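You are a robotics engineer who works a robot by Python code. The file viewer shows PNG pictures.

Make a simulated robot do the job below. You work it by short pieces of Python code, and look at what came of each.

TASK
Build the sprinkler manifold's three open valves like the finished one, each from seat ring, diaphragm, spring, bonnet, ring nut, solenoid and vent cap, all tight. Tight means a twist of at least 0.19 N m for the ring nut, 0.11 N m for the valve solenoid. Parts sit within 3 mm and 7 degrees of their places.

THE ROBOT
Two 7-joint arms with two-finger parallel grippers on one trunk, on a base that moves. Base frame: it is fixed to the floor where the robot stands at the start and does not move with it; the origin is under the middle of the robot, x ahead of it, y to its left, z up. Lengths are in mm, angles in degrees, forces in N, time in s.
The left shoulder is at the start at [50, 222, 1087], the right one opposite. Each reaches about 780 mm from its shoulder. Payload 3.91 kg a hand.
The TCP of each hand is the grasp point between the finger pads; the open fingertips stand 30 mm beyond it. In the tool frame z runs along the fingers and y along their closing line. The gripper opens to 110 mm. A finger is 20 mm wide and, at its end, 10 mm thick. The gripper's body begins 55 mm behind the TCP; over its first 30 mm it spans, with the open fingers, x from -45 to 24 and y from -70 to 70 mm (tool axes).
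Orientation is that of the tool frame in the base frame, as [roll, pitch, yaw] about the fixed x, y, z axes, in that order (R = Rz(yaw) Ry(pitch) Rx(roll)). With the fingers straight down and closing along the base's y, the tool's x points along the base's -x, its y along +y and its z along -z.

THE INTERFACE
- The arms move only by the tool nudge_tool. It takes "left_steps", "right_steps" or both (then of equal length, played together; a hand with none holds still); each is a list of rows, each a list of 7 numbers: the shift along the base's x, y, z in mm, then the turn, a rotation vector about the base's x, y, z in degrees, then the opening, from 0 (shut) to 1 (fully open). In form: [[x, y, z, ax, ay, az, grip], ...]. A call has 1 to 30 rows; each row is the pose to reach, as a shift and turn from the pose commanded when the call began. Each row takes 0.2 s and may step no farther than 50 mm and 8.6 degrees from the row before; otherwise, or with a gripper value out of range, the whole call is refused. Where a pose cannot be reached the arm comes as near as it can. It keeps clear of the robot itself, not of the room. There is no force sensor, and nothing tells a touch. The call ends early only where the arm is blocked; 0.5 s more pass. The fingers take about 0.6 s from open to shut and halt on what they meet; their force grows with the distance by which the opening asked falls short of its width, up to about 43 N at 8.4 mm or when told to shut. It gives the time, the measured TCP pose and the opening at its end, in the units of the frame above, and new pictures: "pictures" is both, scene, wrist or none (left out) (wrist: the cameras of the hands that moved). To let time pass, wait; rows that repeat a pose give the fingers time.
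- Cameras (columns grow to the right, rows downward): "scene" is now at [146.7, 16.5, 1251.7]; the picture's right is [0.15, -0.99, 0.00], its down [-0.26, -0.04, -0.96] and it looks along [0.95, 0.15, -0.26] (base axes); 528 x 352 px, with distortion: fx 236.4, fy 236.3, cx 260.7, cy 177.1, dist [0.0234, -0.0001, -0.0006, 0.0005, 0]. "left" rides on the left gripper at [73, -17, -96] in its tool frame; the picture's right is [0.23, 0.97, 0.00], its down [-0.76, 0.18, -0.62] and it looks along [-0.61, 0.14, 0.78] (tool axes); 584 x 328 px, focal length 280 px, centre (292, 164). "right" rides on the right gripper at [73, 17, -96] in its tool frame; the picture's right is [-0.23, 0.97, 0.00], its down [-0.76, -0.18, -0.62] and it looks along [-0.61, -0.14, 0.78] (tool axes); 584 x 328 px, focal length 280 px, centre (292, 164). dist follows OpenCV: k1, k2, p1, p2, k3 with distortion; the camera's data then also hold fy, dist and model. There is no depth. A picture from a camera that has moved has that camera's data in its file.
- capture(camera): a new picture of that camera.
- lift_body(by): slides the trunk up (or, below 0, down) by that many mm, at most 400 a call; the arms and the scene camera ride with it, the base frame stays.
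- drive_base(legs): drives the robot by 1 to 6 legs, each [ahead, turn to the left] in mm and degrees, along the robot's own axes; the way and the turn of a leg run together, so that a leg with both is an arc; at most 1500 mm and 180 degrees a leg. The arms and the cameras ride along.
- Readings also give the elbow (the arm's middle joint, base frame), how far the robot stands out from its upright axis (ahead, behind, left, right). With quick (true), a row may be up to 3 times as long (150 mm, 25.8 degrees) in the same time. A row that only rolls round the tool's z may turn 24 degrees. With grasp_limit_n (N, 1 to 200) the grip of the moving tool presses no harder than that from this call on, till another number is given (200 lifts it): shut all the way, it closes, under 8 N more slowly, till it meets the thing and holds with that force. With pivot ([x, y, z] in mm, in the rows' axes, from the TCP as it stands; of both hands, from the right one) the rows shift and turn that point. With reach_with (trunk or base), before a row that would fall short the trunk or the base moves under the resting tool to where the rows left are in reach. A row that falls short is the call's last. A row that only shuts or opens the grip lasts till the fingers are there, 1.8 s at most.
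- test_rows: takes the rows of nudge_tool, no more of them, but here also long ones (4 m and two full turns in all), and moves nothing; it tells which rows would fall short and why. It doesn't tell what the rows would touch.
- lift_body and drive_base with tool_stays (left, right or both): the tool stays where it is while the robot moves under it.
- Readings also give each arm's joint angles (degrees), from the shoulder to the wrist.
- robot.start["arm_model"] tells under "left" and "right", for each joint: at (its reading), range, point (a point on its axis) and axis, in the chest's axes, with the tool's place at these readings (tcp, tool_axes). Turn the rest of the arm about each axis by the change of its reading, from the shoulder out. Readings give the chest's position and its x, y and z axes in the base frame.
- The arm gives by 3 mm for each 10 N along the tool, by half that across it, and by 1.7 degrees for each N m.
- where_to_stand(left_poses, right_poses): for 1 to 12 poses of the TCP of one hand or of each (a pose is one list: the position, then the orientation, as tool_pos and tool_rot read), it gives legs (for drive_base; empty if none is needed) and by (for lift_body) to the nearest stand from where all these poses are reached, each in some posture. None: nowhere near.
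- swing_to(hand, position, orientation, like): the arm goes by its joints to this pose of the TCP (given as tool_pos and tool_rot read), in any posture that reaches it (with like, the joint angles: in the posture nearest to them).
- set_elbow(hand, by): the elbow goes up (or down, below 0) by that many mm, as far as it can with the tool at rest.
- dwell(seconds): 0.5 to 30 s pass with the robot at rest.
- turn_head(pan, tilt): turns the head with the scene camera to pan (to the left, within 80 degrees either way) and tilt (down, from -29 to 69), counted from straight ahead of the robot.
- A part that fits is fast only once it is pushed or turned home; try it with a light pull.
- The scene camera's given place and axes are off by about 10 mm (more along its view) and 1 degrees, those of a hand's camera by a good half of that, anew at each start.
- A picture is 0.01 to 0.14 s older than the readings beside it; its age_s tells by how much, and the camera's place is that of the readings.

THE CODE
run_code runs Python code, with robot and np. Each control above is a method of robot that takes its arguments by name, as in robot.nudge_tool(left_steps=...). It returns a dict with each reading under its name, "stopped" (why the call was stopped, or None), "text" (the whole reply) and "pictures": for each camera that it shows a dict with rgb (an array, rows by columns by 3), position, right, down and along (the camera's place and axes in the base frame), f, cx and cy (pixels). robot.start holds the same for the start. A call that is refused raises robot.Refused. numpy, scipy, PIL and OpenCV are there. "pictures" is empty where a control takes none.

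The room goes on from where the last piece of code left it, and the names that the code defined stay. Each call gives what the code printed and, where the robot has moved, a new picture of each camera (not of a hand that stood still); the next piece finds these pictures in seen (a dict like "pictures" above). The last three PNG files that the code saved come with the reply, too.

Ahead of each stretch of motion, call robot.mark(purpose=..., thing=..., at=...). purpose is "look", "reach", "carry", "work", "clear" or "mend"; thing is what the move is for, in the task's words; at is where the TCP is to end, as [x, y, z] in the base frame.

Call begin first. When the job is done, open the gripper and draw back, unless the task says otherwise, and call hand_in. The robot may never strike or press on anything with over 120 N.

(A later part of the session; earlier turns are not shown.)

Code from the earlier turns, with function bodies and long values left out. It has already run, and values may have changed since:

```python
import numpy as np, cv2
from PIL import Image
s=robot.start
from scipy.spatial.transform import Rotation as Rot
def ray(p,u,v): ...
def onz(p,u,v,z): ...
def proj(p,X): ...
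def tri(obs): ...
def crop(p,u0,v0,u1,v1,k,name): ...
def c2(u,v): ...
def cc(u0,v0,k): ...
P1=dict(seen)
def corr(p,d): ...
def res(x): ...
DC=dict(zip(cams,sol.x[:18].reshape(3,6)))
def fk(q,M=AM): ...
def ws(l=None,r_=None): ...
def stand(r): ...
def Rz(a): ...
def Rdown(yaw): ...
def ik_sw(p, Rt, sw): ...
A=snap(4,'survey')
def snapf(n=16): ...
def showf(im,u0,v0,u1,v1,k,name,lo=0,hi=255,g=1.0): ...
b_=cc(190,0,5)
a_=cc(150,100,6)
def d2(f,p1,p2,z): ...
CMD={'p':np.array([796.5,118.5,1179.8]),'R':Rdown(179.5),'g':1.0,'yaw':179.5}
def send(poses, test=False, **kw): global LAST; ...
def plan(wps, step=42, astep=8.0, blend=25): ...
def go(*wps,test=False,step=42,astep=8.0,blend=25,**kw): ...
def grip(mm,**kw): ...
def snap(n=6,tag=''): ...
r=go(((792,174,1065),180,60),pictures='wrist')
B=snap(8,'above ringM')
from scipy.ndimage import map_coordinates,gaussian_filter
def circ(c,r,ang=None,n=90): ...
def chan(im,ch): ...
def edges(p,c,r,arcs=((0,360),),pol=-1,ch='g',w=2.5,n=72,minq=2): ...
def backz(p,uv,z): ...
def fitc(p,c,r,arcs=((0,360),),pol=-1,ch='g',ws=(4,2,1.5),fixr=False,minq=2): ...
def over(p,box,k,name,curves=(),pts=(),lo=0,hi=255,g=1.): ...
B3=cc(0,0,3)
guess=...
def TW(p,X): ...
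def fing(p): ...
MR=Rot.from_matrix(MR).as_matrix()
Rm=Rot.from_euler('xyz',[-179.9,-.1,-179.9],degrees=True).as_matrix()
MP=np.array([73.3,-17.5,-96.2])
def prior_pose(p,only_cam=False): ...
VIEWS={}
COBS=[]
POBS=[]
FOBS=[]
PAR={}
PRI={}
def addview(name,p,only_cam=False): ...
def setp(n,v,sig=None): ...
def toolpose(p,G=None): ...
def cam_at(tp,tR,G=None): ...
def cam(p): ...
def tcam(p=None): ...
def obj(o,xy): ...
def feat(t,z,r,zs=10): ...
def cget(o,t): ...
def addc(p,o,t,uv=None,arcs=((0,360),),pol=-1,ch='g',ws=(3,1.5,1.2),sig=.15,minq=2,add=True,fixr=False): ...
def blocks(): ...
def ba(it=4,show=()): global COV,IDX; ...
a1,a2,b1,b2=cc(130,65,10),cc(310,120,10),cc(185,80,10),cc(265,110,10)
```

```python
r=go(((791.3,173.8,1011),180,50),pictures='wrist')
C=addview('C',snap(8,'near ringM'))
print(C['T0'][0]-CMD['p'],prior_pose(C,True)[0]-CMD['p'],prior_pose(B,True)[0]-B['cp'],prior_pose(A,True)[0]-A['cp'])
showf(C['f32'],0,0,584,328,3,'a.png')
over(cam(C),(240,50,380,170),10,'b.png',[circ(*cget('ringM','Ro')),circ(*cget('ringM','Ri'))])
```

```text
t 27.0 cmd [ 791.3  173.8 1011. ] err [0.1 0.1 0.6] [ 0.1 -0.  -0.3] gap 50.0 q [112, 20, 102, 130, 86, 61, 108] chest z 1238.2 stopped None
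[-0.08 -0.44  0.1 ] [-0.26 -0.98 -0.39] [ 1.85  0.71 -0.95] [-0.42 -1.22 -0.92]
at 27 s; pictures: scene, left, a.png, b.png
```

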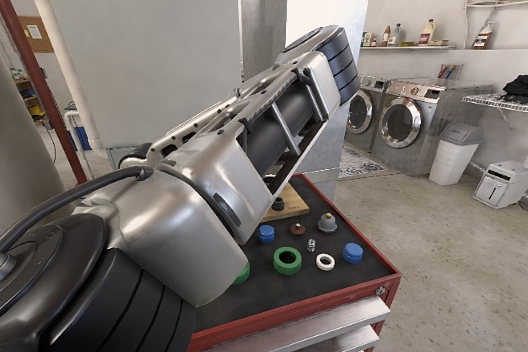

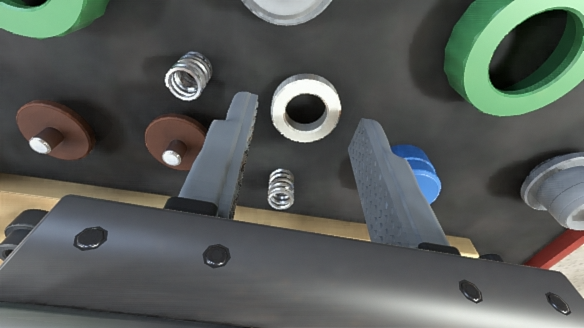

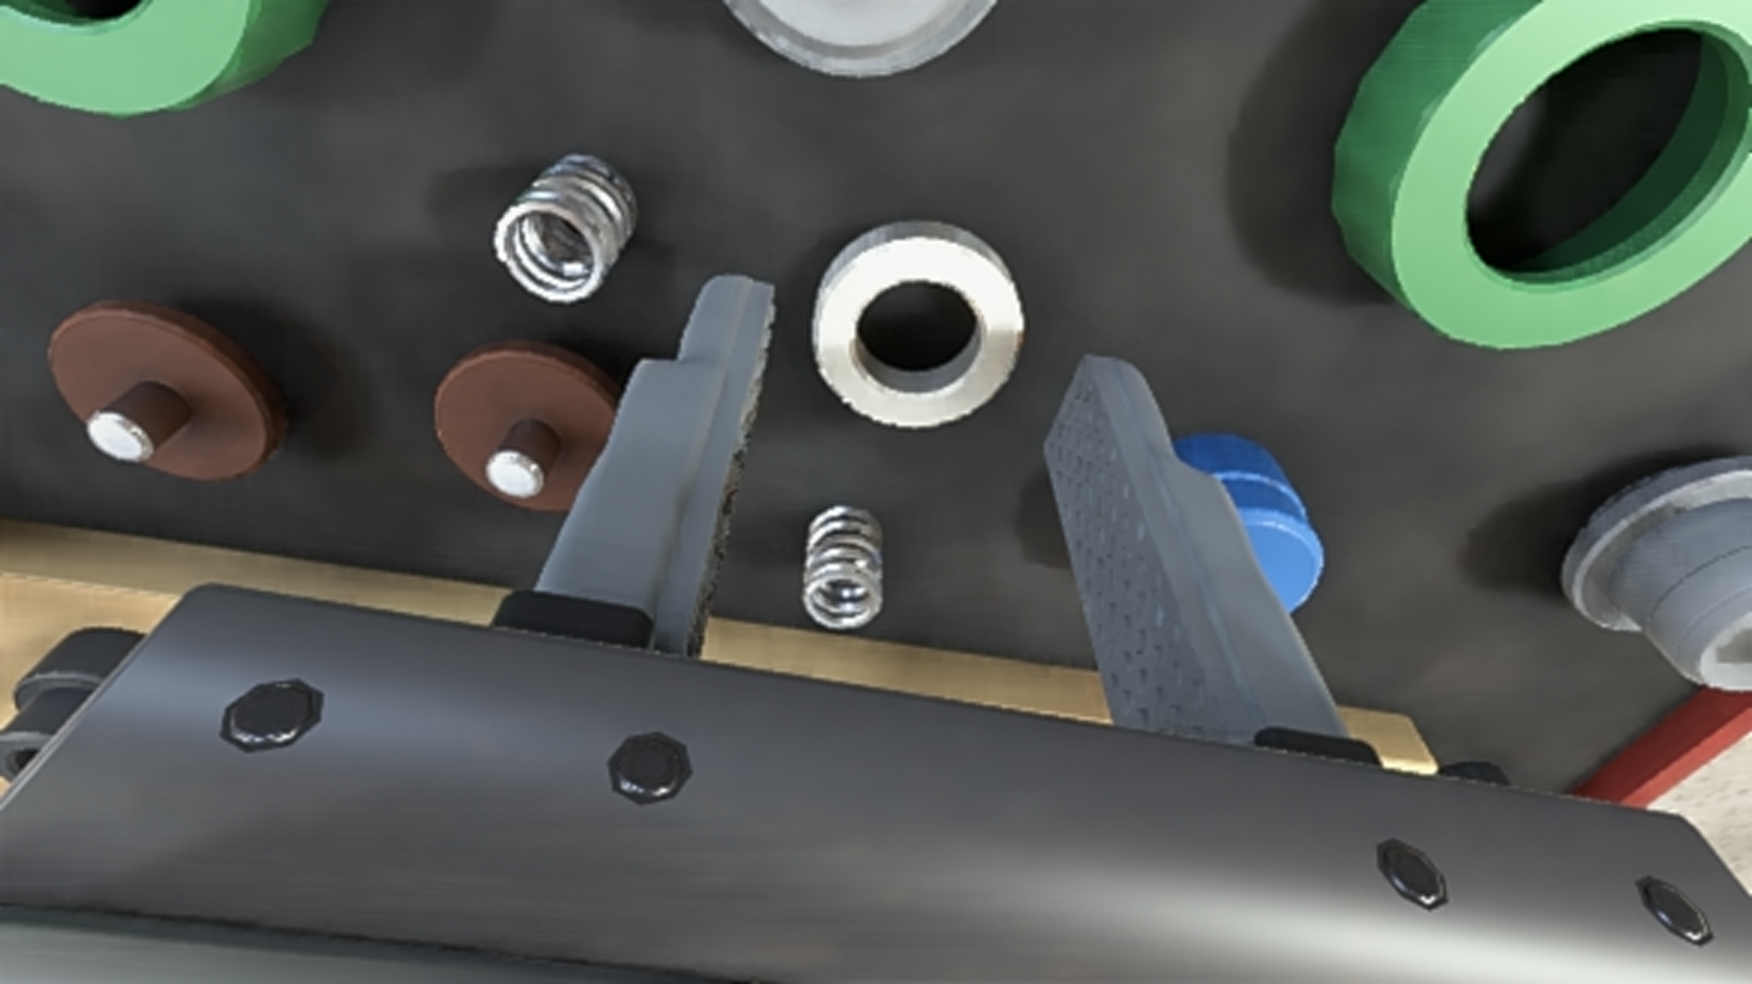

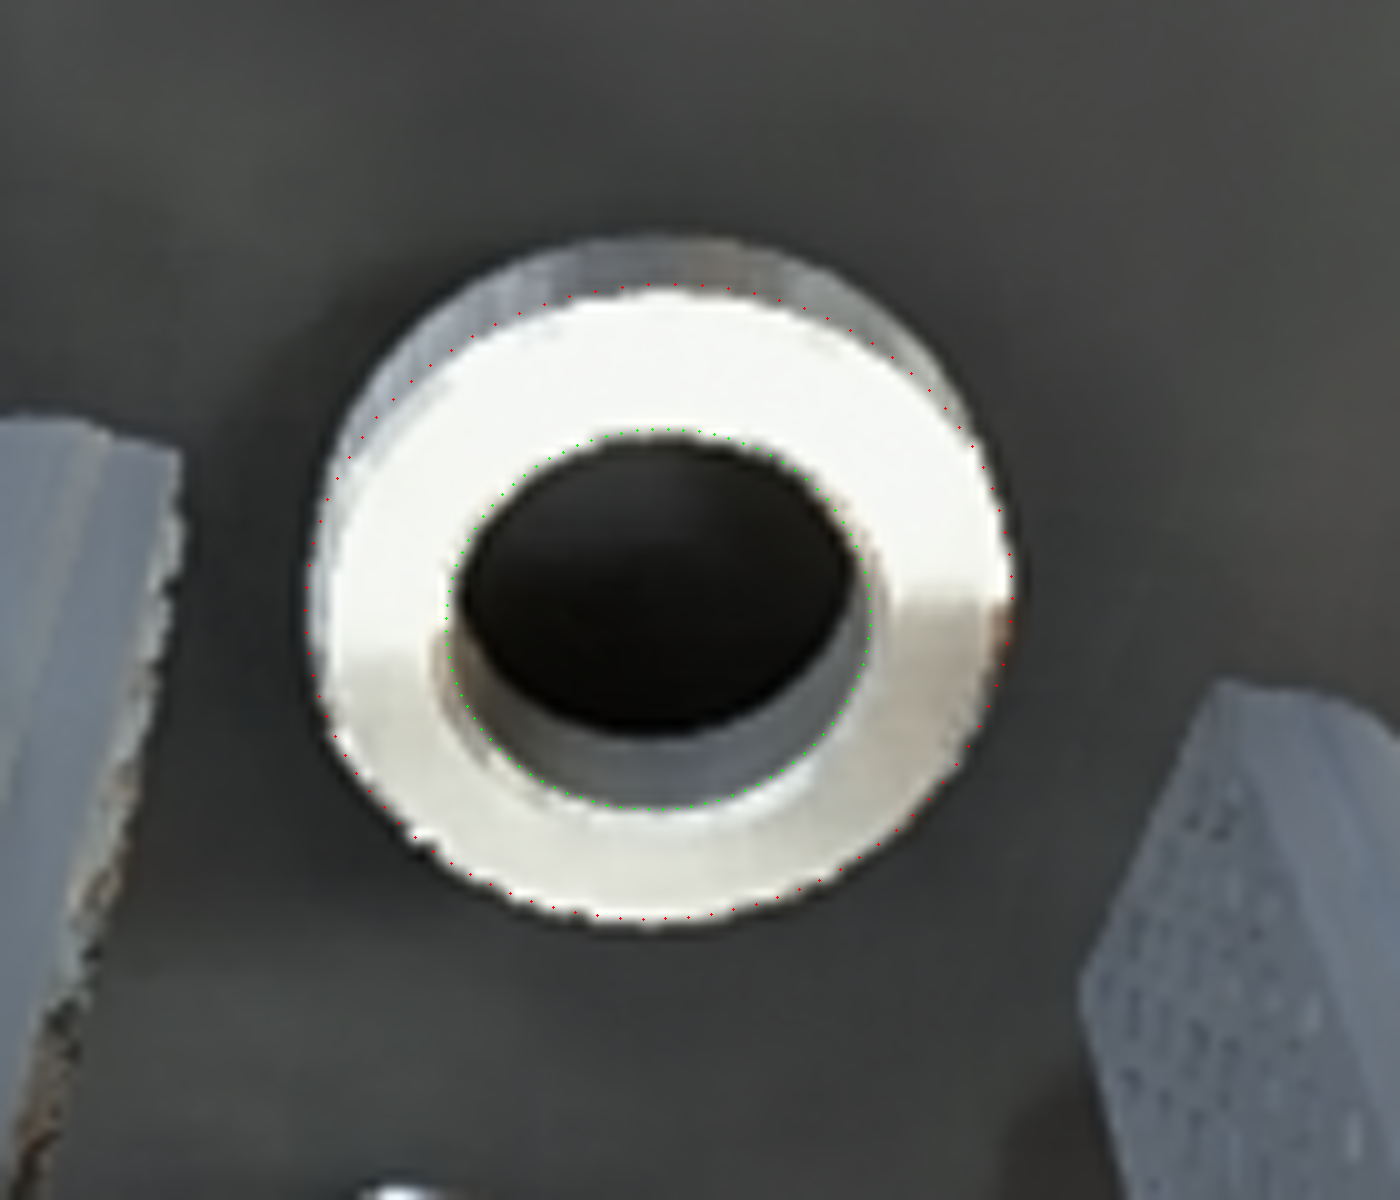

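```python
addc(C,'ringM','Ro',ws=(1.5,1.2));addc(C,'ringM','Ri',pol=1,ws=(1.5,1.2))
addc(C,'diaL','pin',ws=(2,1.2));addc(C,'diaM','pin',ws=(2,1.2))
addc(C,'diaM','disc',ch='red',arcs=((-130,-40),(10,40)),fixr=True);addc(C,'diaL','disc',ch='red',arcs=((-110,-30),),fixr=True)
C3=cc(0,0,3)
for p,uv in ((A,b_(1340,100)),(B,B3(1420,60)),(C,C3(1610,150))): pass
ba(show=('ring','R','pin','dia','disc','hw','pady','tipz','A.','B.','C.'))
def zscan(p,o,r_,zs,arcs,pol,ch='g'):
    q=cam(p) if 'T0' in p else p;I=chan(p['f32'],ch);ang=np.concatenate([np.arange(a,b,4.) for a,b in arcs]);out=[]
    xy=o if not isinstance(o,str) else (PAR[o+'.x'],PAR[o+'.y'])
    for z in zs:
        u1=proj(q,circ([*xy,z],r_+.3,ang));u0=proj(q,circ([*xy,z],r_-.3,ang))
        out.append(np.mean(map_coordinates(I,[u1[:,1],u1[:,0]],order=3)-map_coordinates(I,[u0[:,1],u0[:,0]],order=3))*pol)
    out=np.array(out);pk=[(round(float(zs[i]),2),round(float(out[i]),1)) for i in range(1,len(zs)-1) if out[i]>out[i-1] and out[i]>=out[i+1] and out[i]>.2*out.max()]
    return pk
zs=np.arange(952,972,.1)
for p in (B,C):
    print(zscan(p,'ringM',PAR['Ri.r'],zs,((-30,60),),1),zscan(p,'ringM',PAR['Ro.r'],zs,((160,240),),-1))
```

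```text
C ringM Ro [792.59 174.23 967.14] r 18.84 rms 0.18 n 68 d [0.28 0.05]
C ringM Ri [792.53 174.28 967.33] r 11.32 rms 0.10 n 72 d [0.22 0.11]
C diaL pin [828.   107.74 981.73] r 5.01 rms 0.11 n 71 d [0.35 0.18]
C diaM pin [835.21  40.26 981.73] r 5.12 rms 0.17 n 66 d [0.26 0.11]
C diaM disc [835.12  40.53 969.99] r 18.72 rms 0.15 n 22 d [0.17 0.38]
C diaL disc [827.92 107.7  969.99] r 18.72 rms 0.08 n 16 d [0.27 0.15]
mount -5.75(0.32) 0.30(0.38) 6.38(0.72) 0.08(0.13) -0.31(0.13) -0.09(0.11) cam in tool [ 67.88 -22.14 -91.41] bad [(('C', 'ringM', 'Ro'), 32), (('C', 'diaM', 'pin'), 40)]
hw 9.74(0.13); hw2 9.90(0.28); pady 0.47(0.22); tipz 29.96(0.30); A.0 0.60(0.33); A.1 0.32(0.33); A.2 0.11(0.38); A.3 0.02(0.06); A.4 -0.08(0.06); A.5 0.01(0.05); B.0 -0.22(0.26); B.1 -0.32(0.26); B.2 -0.12(0.27); B.3 0.04(0.06); B.4 0.04(0.07); B.5 -0.04(0.05); Ro.z 966.18(1.19); Ro.r 18.97(0.18); Ri.z 966.36(1.19); Ri.r 11.51(0.13); pin.z 981.38(0.99); pin.r 5.23(0.08); disc.z 969.53(1.03); disc.r 18.62(0.15); ringM.x 792.59(0.58); ringM.y 174.44(0.37); diaL.x 827.80(0.59); diaL.y 107.57(0.32); diaM.x 835.03(0.66); diaM.y 40.07(0.46); C.0 -0.38(0.29); C.1 -0.01(0.28); C.2 0.04(0.33); C.3 -0.01(0.06); C.4 0.03(0.07); C.5 0.01(0.05)
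[(957.9, 47.0), (966.1, 79.4)] [(958.2, 46.9), (966.2, 89.5)]
[(958.0, 47.5), (966.2, 86.0)] [(958.4, 60.2), (966.3, 85.7)]
at 27 s; pictures: none, as the robot has not moved
```

```python
r=go(((792.6,174.7,992),180,45))
r=grip(0,grasp_limit_n=15,pictures='wrist')
D=addview('D',snap(8,'ringM gripped'))
print(D['T0'][0]-CMD['p'])
f1=addc(D,'ringM','Ro',arcs=((-50,50),(130,230)),add=False);f2=addc(D,'ringM','Ri',pol=1,add=False)
for o in ('diaL','diaM'):
    try: addc(D,o,'pin',add=False)
    except Exception as e: print(e)
over(cam(D),(220,60,400,190),9,'b.png',[circ(*cget('ringM','Ro')),circ(*cget('ringM','Ri'))]+fing(D))
```

```text
t 27.8 cmd [792.6 174.7 992. ] err [ 0.3 -0.3 -1.3] [ 0.   0.1 -0.3] gap 44.8 q [112, 22, 106, 129, 89, 58, 107] chest z 1237.9 stopped None
t 29.0 cmd [792.6 174.7 992. ] err [ 0.9 -0.2  0.8] [ 0.   0.1 -0.3] gap 36.9 q [112, 22, 106, 129, 88, 58, 107] chest z 1237.9 stopped None
[ 0.4  -0.05  0.63]
D ringM Ro [793.92 175.22 966.18] r 19.14 rms 0.14 n 39 d [1.33 0.79]
D ringM Ri [793.83 175.21 966.36] r 11.53 rms 0.09 n 72 d [1.24 0.78]
D diaL pin [829.37 107.18 981.38] r 5.13 rms 0.17 n 69 d [ 1.57 -0.39]
D diaM pin [836.32  38.85 981.38] r 5.42 rms 0.18 n 43 d [ 1.3  -1.23]
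at 29 s; pictures: scene, left, b.png
```

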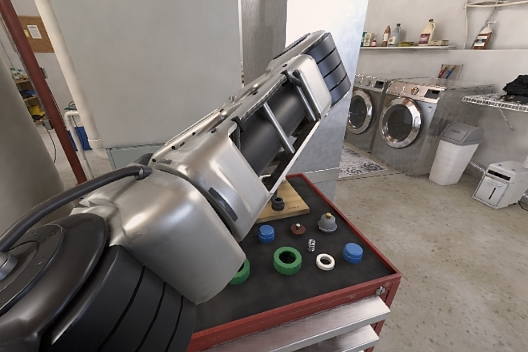

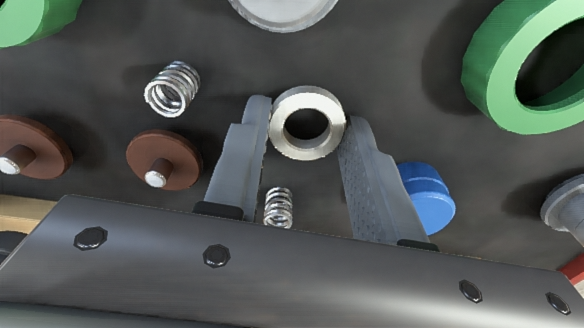

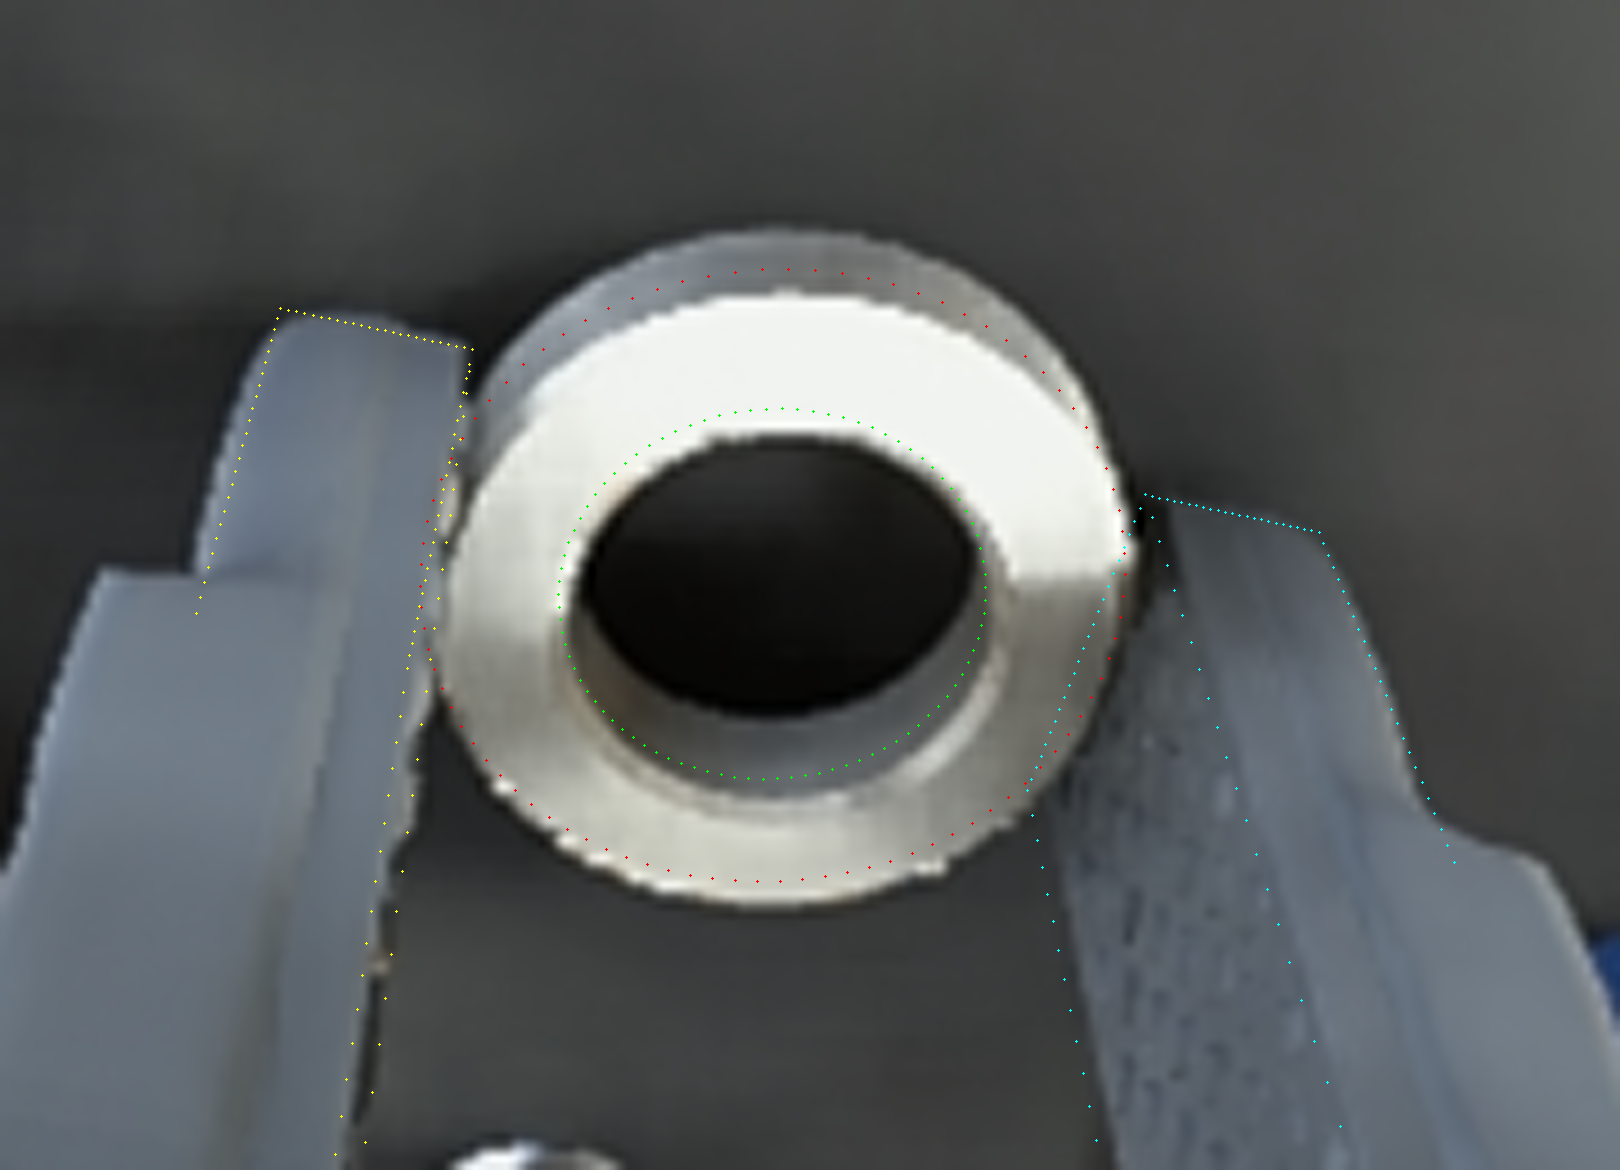

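```python
def repri():
    for n,p in VIEWS.items():
        for i in range(3): PRI[f'{n}.{i}']=(0,.55)
repri()
addc(D,'held1','Ro',uv=f1['uv'],arcs=((-50,50),(130,230)),sig=.25);addc(D,'held1','Ri',pol=1);addc(D,'diaL','pin')
COBS[:]=[(a,b,c,d,.3 if c=='pin' else (.22 if c=='Ro' else e)) for a,b,c,d,e in COBS]
addc(A,'v1','Vi',a_(787,619),pol=1,ch='log');addc(A,'v2','Vi',a_(217,537),pol=1,ch='log');addc(A,'n1','Si',a_(854,274),pol=1,ch='log')
ba(show=('ring','R','pin','held','D.','v1','v2'))
print('ring in tool',cget('held1','Ri')[0]-toolpose(D)[0])
robot.mark(purpose='carry',thing='seat ring',at=[984,137,1056])
wp=[((793,174.5,1050),180,0),((860,160,1100),180,0),((984,137.5,1100),180,0)]
print(go(*wp,test=True))
r=go(*wp,pictures='wrist')
E=addview('E',snap(10,'ring over v1'))
showf(E['f32'],0,0,584,328,3,'a.png')
over(cam(E),(220,40,400,170),9,'b.png',g=.6)
```

```text
D held1 Ro [793.92 175.21 966.18] r 19.13 rms 0.15 n 39 d [-0.   -0.01]
D held1 Ri [793.83 175.21 966.36] r 11.53 rms 0.09 n 72 d [-0.08 -0.01]
D diaL pin [829.37 107.18 981.38] r 5.13 rms 0.17 n 69 d [ 1.57 -0.39]
A v1 Vi [ 978.58  135.88 1031.  ] r 18.20 rms 0.28 n 72 d [ 0.27 -0.21]
A v2 Vi [ 980.94   22.06 1031.  ] r 18.30 rms 0.26 n 71 d [0.61 0.04]
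A n1 Si [ 907.22  134.26 1008.  ] r 8.32 rms 0.24 n 72 d [ 0.27 -0.03]
mount -5.68(0.34) 0.13(0.40) 6.37(0.72) -0.01(0.14) -0.33(0.13) -0.13(0.11) cam in tool [ 68.03 -22.1  -91.31] bad []
Ro.z 967.33(1.21); Ro.r 18.85(0.19); Ri.z 967.41(1.21); Ri.r 11.49(0.13); pin.z 982.39(1.00); pin.r 5.18(0.10); ringM.x 792.50(0.61); ringM.y 174.27(0.39); D.0 -0.25(0.39); D.1 -0.16(0.33); D.2 -0.52(0.40); D.3 0.00(0.07); D.4 0.02(0.07); D.5 -0.01(0.07); held1.x 792.67(0.67); held1.y 174.75(0.42); v1.x 979.23(9.13); v1.y 136.22(1.55); v2.x 981.66(9.22); v2.y 22.10(2.78)
ring in tool [ -0.08   0.26 -24.7 ]
every row is in reach
t 31.1 cmd [ 984.   137.5 1100. ] err [-1.7 -3.1 -0.4] [ 0.1  0.2 -0.1] gap 36.8 q [112, 33, 91, 80, 69, 81, 145] chest z 1237.9 stopped None
at 31 s; pictures: scene, left, a.png, b.png
```

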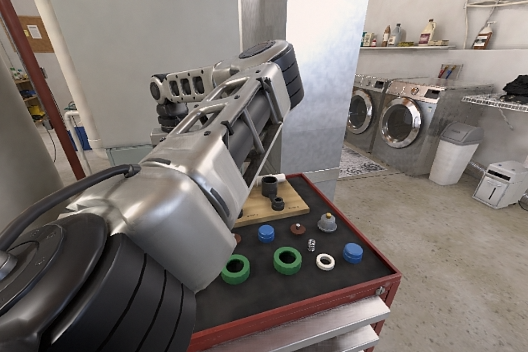

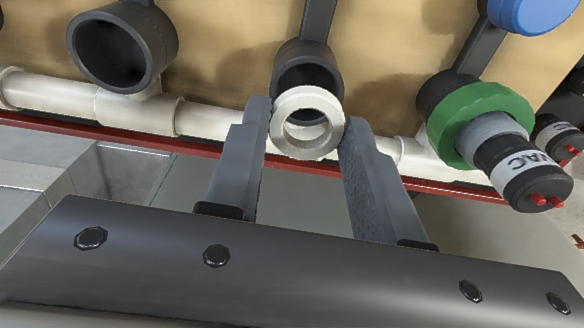

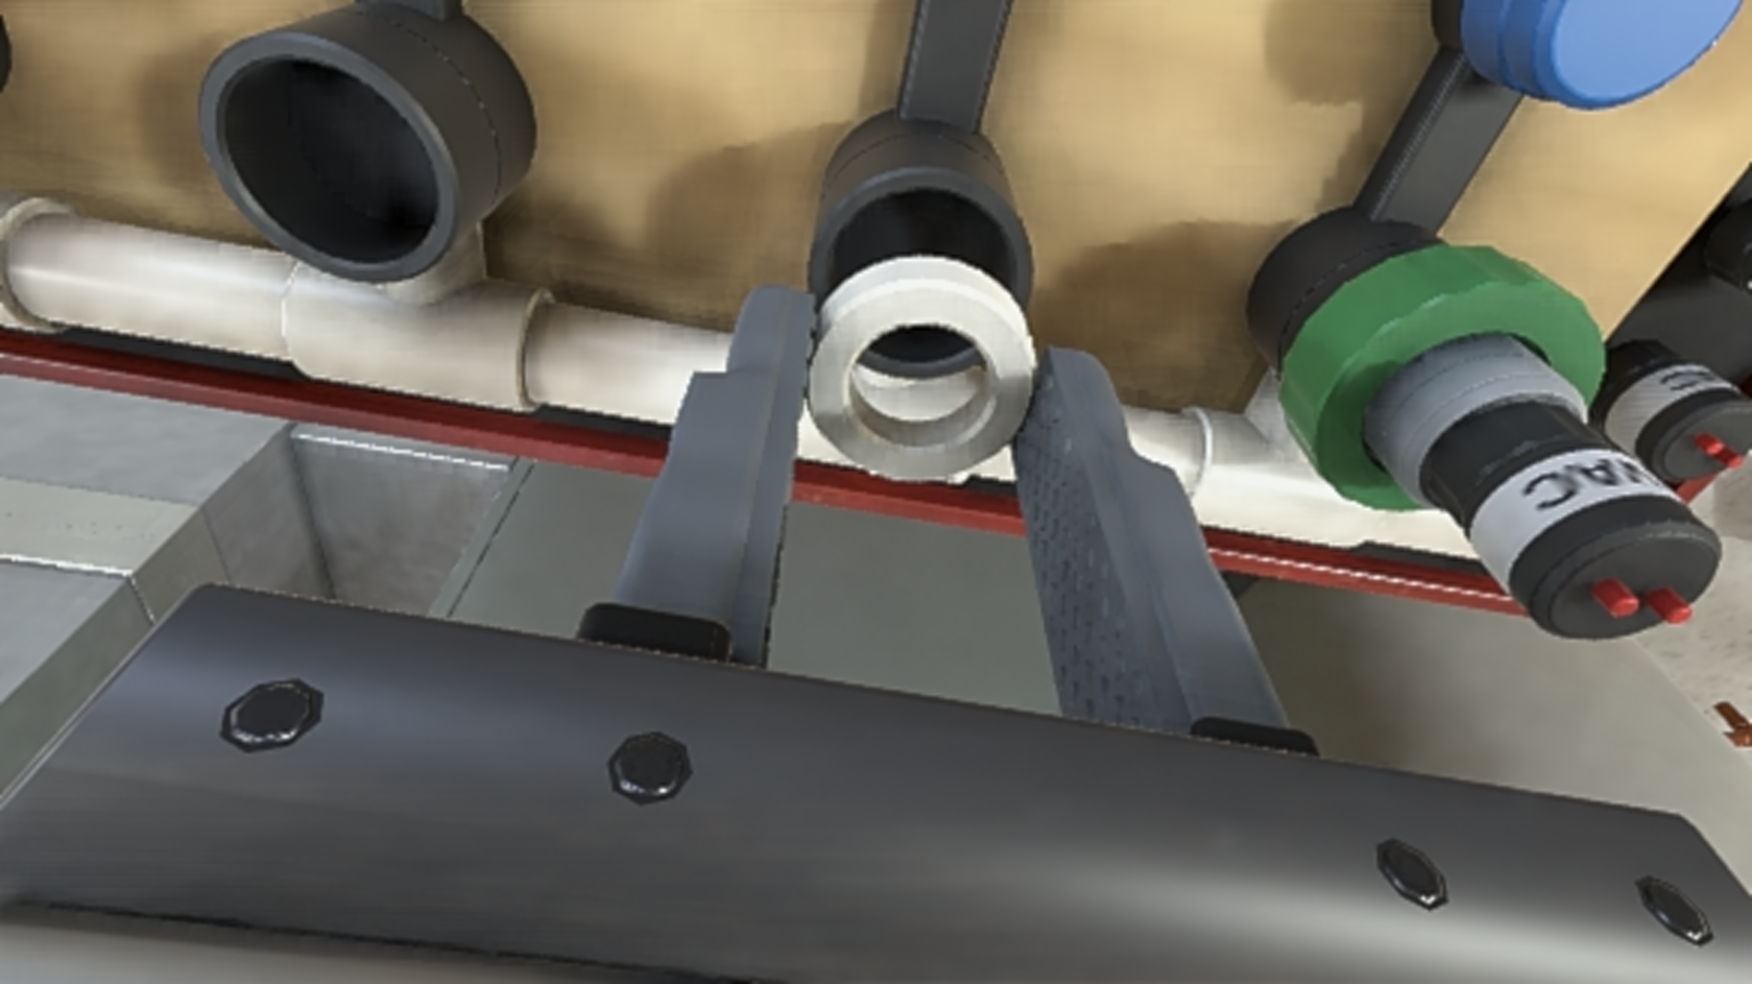

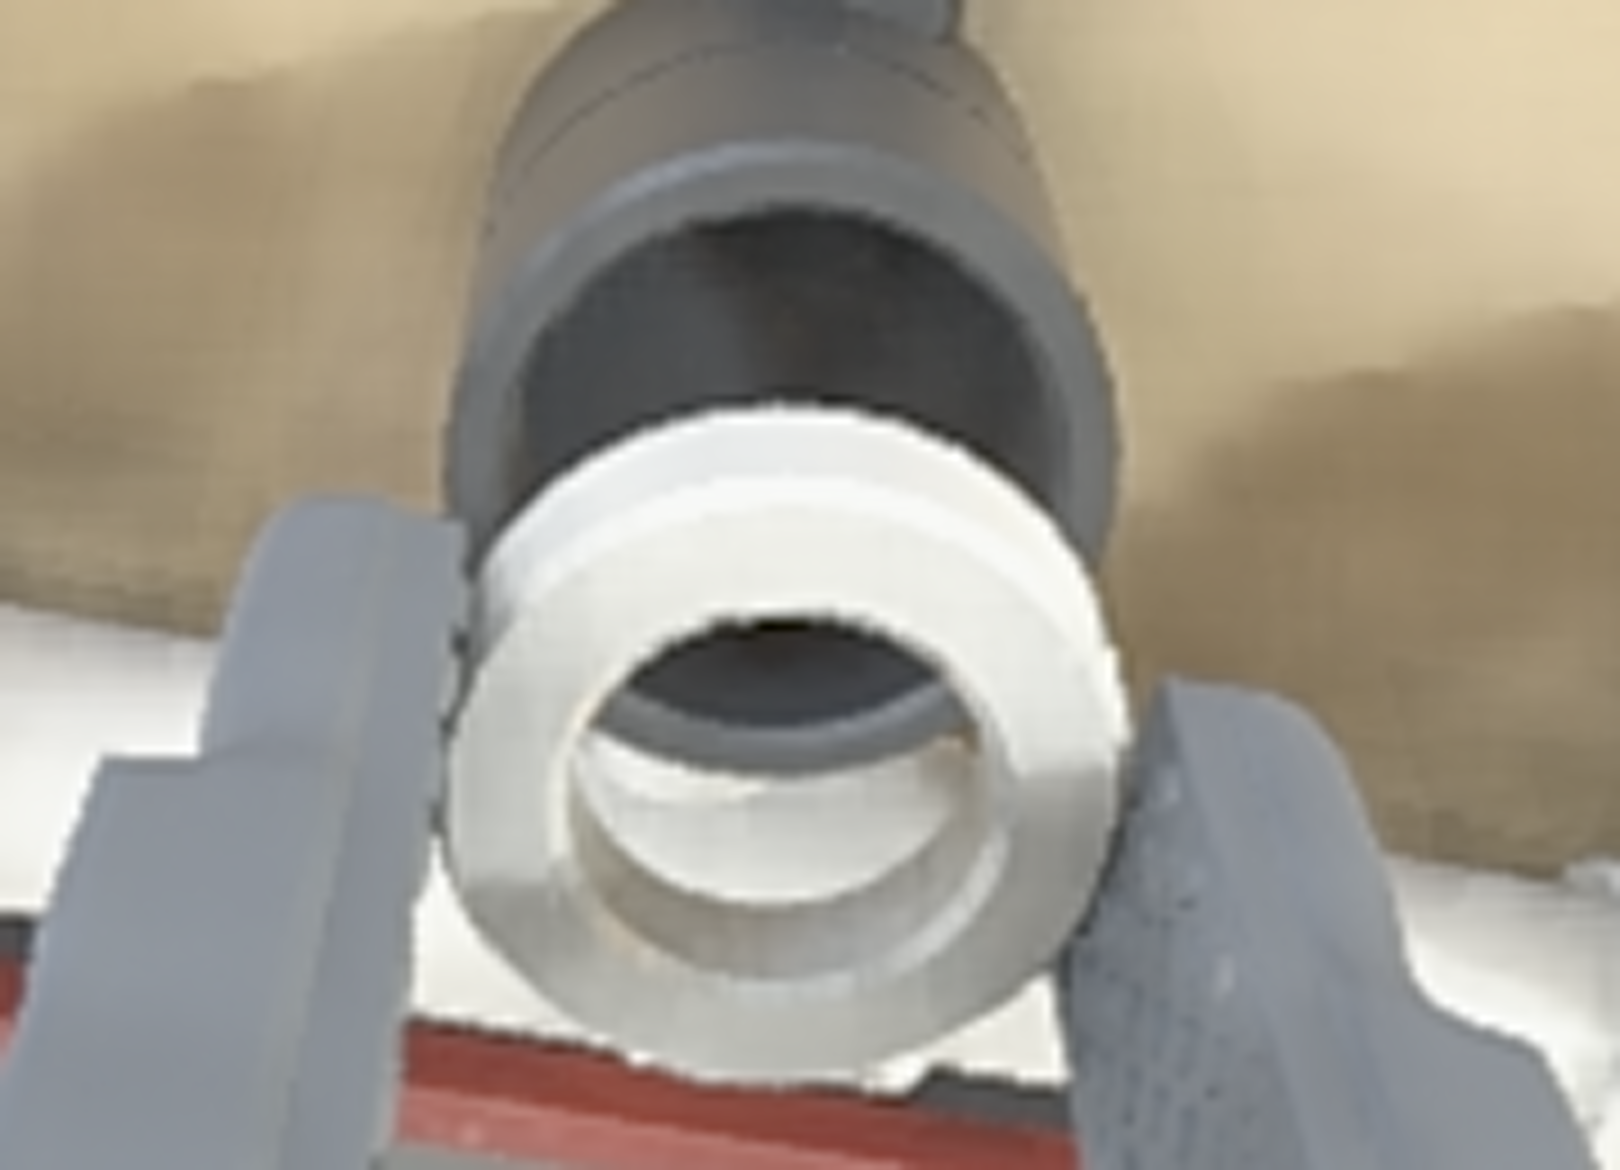

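```python
E3=cc(0,0,3)
print(E['T0'][0]-CMD['p'],prior_pose(E,True)[0]-CMD['p'])
print(tri([(cam(A),*a_(217,537)),(cam(E),*E3(330,160))]))
setp('Vi.z',1026,10);setp('Vi.r',19,3);setp('Vo.z',1026,10)
for o,uv in (('v1',a_(787,619)),('v2',a_(217,537))):
    c=onz(cam(A),*uv,1026);setp(o+'.x',c[0],30);setp(o+'.y',c[1],30)
addc(E,'v2','Vi',E3(330,160),pol=1,ch='log');addc(E,'v1','Vi',E3(920,274),pol=1,ch='log',arcs=((105,280),(-10,40)))
ba(show=('V','v1','v2','E.'))
over(cam(E),(50,0,200,110),10,'a.png',[circ(*cget('v2','Vi')),circ(cget('v2','Vi')[0],23.5)],hi=160,g=.6)
over(cam(E),(250,30,370,170),9,'b.png',[circ(*cget('v1','Vi')),circ(cget('v1','Vi')[0],23.5)],g=.6)
```

```text
[-1.51 -2.8  -0.38] [-1.32 -2.5  -0.37]
(array([ 988.26,   19.98, 1023.81]), [0.0, 0.0])
E v2 Vi [ 988.76   21.73 1026.  ] r 19.03 rms 0.13 n 72 d [2.77 1.11]
E v1 Vi [ 985.68  137.28 1026.  ] r 19.27 rms 0.20 n 42 d [1.86 0.13]
mount -5.39(0.28) 0.15(0.37) 6.35(0.72) 0.03(0.12) -0.48(0.11) -0.21(0.09) cam in tool [ 68.09 -21.81 -91.34] bad [(('B', 'diaM', 'disc'), 31), (('E', 'v1', 'Vi'), 37)]
Vo.z 1026.00(10.00); Vo.r 23.30(3.00); Vi.z 1023.63(0.99); Vi.r 19.83(0.13); v1.x 986.70(0.72); v1.y 137.49(0.38); v2.x 989.81(0.75); v2.y 19.89(0.49); E.0 0.00(0.39); E.1 -0.06(0.33); E.2 0.01(0.35); E.3 -0.03(0.06); E.4 0.01(0.07); E.5 -0.05(0.06)
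at 31 s; pictures: a.png, b.png
```

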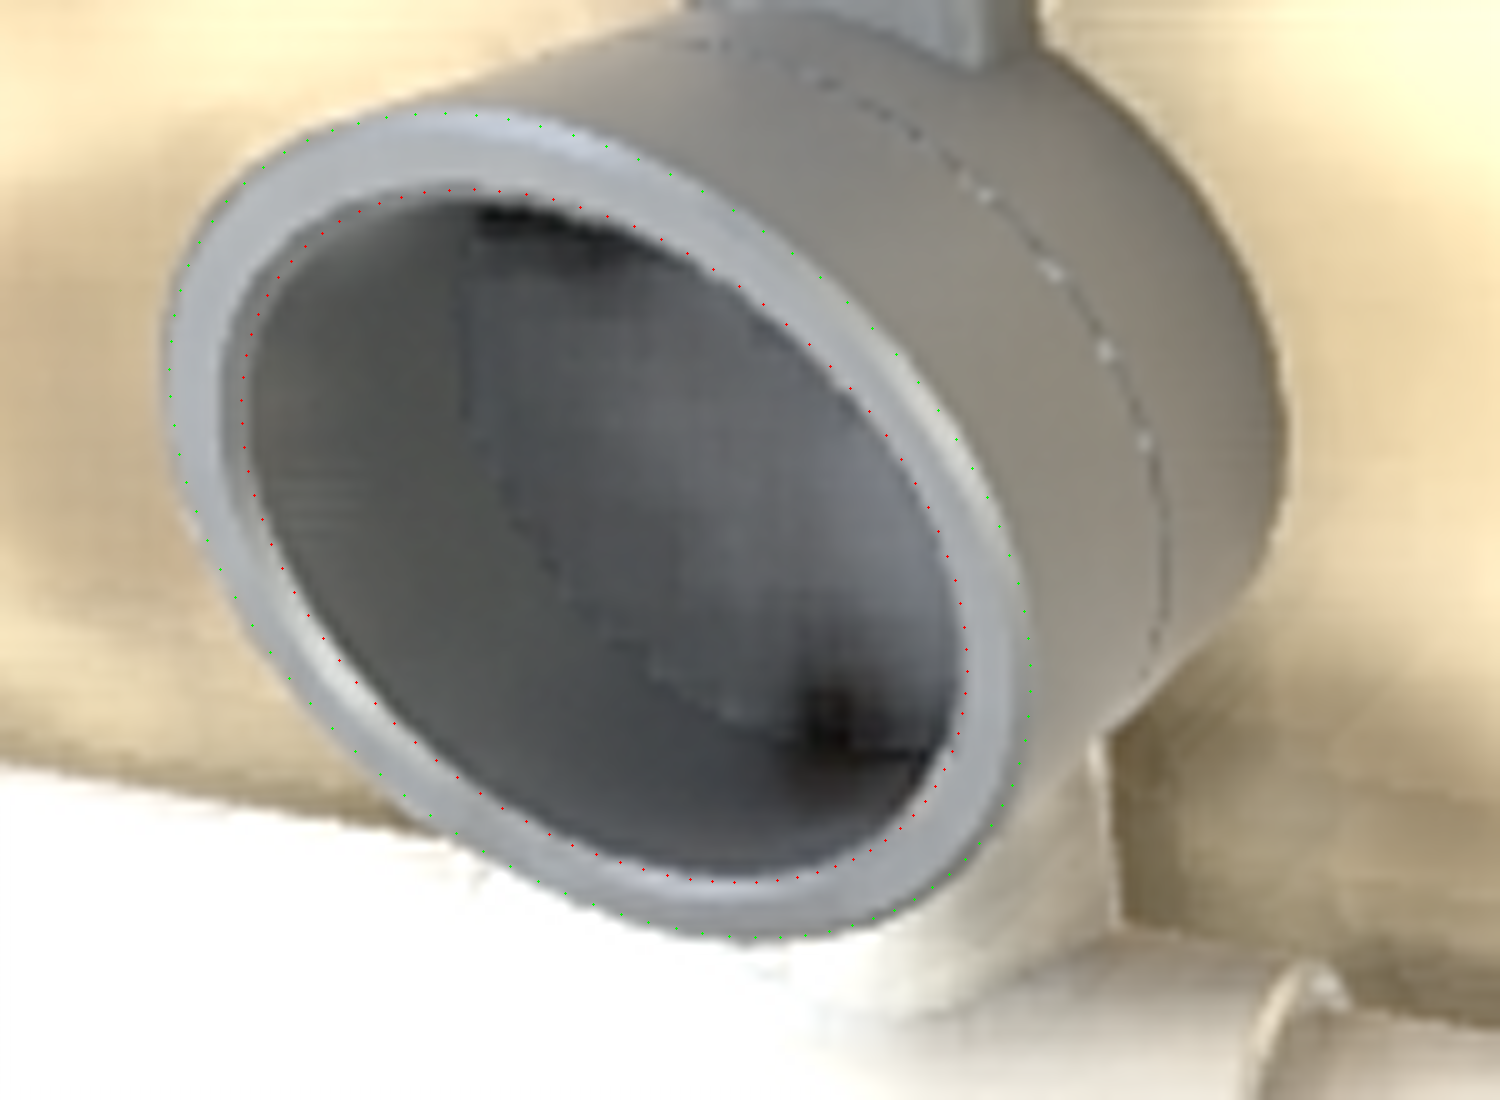

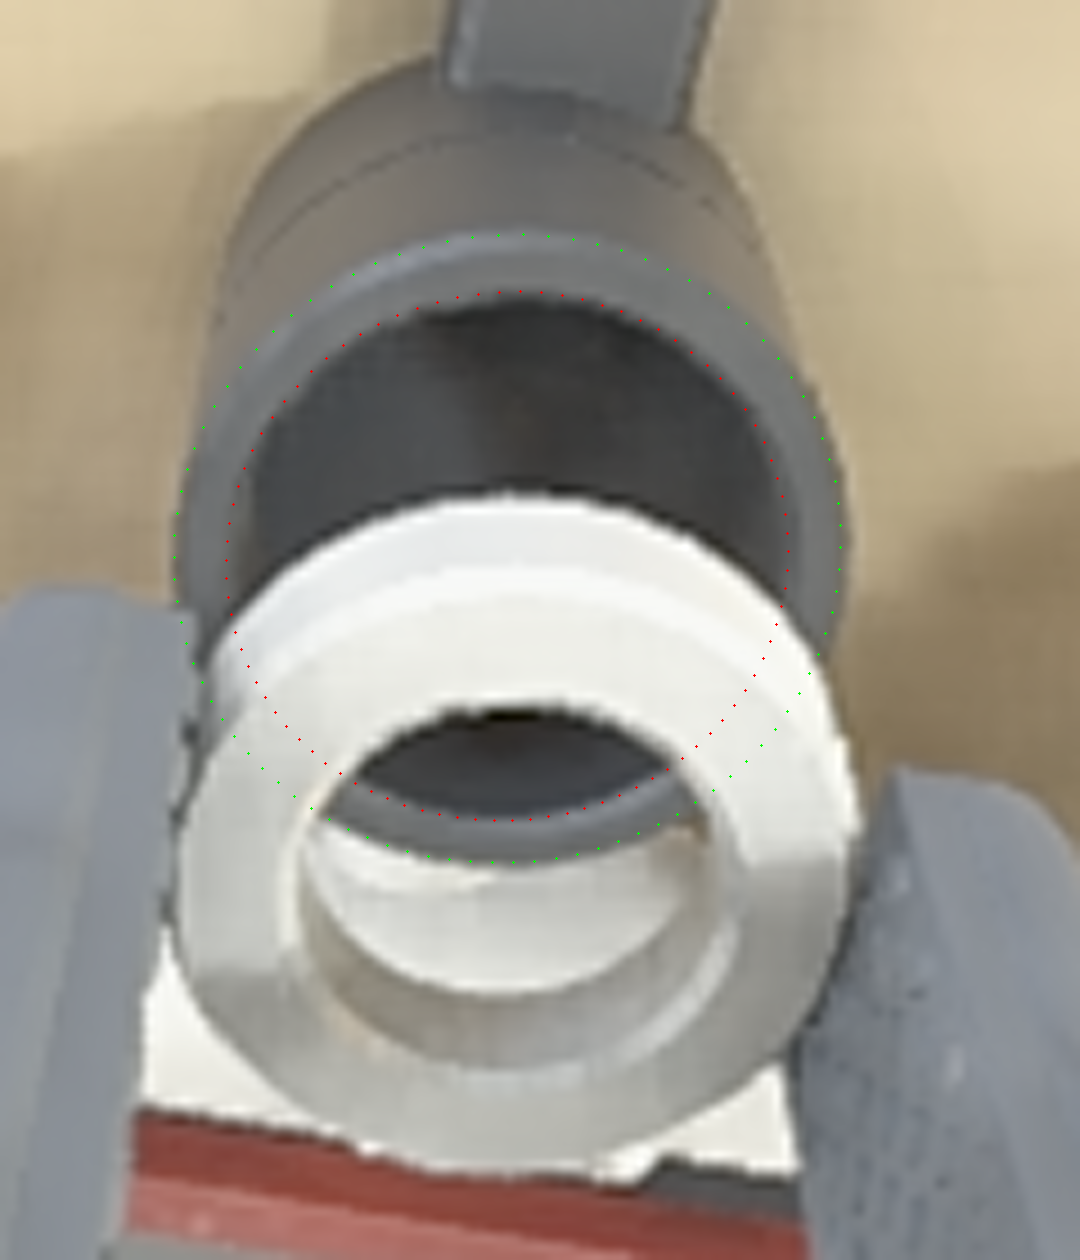

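```python
setp('Vo.z',1023.5,10);setp('Vo.r',23.8,3)
addc(E,'v2','Vo',pol=0,ch='log',ws=(1.5,1.2),sig=.25);addc(E,'v1','Vo',pol=0,ch='log',ws=(1.5,1.2),arcs=((100,280),(-5,35)),sig=.25)
addc(A,'v1','Vo',pol=0,ch='log',ws=(1.2,1.0),sig=.35);addc(A,'v2','Vo',pol=0,ch='log',ws=(1.2,1.0),sig=.35)
COBS[:]=[(a,b,c,d,.25 if c in('Vi','disc') else e) for a,b,c,d,e in COBS]
ba(show=('V','v1','v2','E.'))
print('bore floor',zscan(E,'v2',19.6,np.arange(990,1015,.2),((-100,-20),),-1,'log'),'seam',zscan(E,'v2',23.9,np.arange(970,1015,.2),((90,170),),-1,'log'))
def heldring(p):
    q=tcam(p);z=-24.7
    a=fitc(q,[0,0.2,z],11.5,pol=1,ws=(2,1.2));return a
print('held',heldring(D)['c'],heldring(E)['c'],heldring(D)['r'],heldring(E)['r'])
tgt=np.array([PAR['v1.x'],PAR['v1.y'],1063.])
r=go((tgt+[0.3,0.5,0],180,0),pictures='wrist')
F_=addview('F',snap(10,'ring just over v1'))
print(F_['T0'][0]-CMD['p'])
over(cam(F_),(240,50,380,180),10,'b.png',[circ(*cget('v1','Vi')),circ(*cget('v1','Vo'))],g=.6)
```

```text
E v2 Vo [ 989.94   19.74 1023.5 ] r 23.94 rms 0.14 n 68 d [ 0.13 -0.15]
E v1 Vo [ 986.7   137.82 1023.5 ] r 23.86 rms 0.09 n 40 d [0.01 0.32]
A v1 Vo [ 986.52  137.81 1023.5 ] r 23.83 rms 0.26 n 67 d [-0.18  0.31]
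A v2 Vo [ 989.47   20.1  1023.5 ] r 23.78 rms 0.23 n 65 d [-0.33  0.2 ]
mount -5.44(0.29) 0.14(0.37) 6.33(0.71) 0.00(0.12) -0.44(0.11) -0.22(0.09) cam in tool [ 68.1  -21.87 -91.34] bad []
Vo.z 1023.75(1.01); Vo.r 23.87(0.17); Vi.z 1023.78(1.01); Vi.r 19.67(0.15); v1.x 986.55(0.72); v1.y 137.62(0.38); v2.x 989.73(0.76); v2.y 20.05(0.50); E.0 -0.04(0.39); E.1 -0.11(0.34); E.2 -0.09(0.35); E.3 -0.00(0.06); E.4 0.01(0.07); E.5 -0.05(0.06)
bore floor [(990.4, 1.4), (995.2, 0.7), (996.6, 0.7), (1000.4, 1.4)] seam [(970.8, 12.3), (974.4, 11.6), (980.8, 5.8), (1003.2, 5.6)]
held [  0.03   0.22 -24.7 ] [  0.06   0.22 -24.7 ] 11.39333612135848 11.447863342850662
t 32.0 cmd [ 986.85  138.12 1063.  ] err [ 1.15 -1.12 -2.  ] [-0.  -0.  -0.1] gap 36.8 q [110, 35, 96, 79, 70, 76, 144] chest z 1235.5 stopped None
[ 1.66 -1.51 -1.27]
at 32 s; pictures: scene, left, b.png
```

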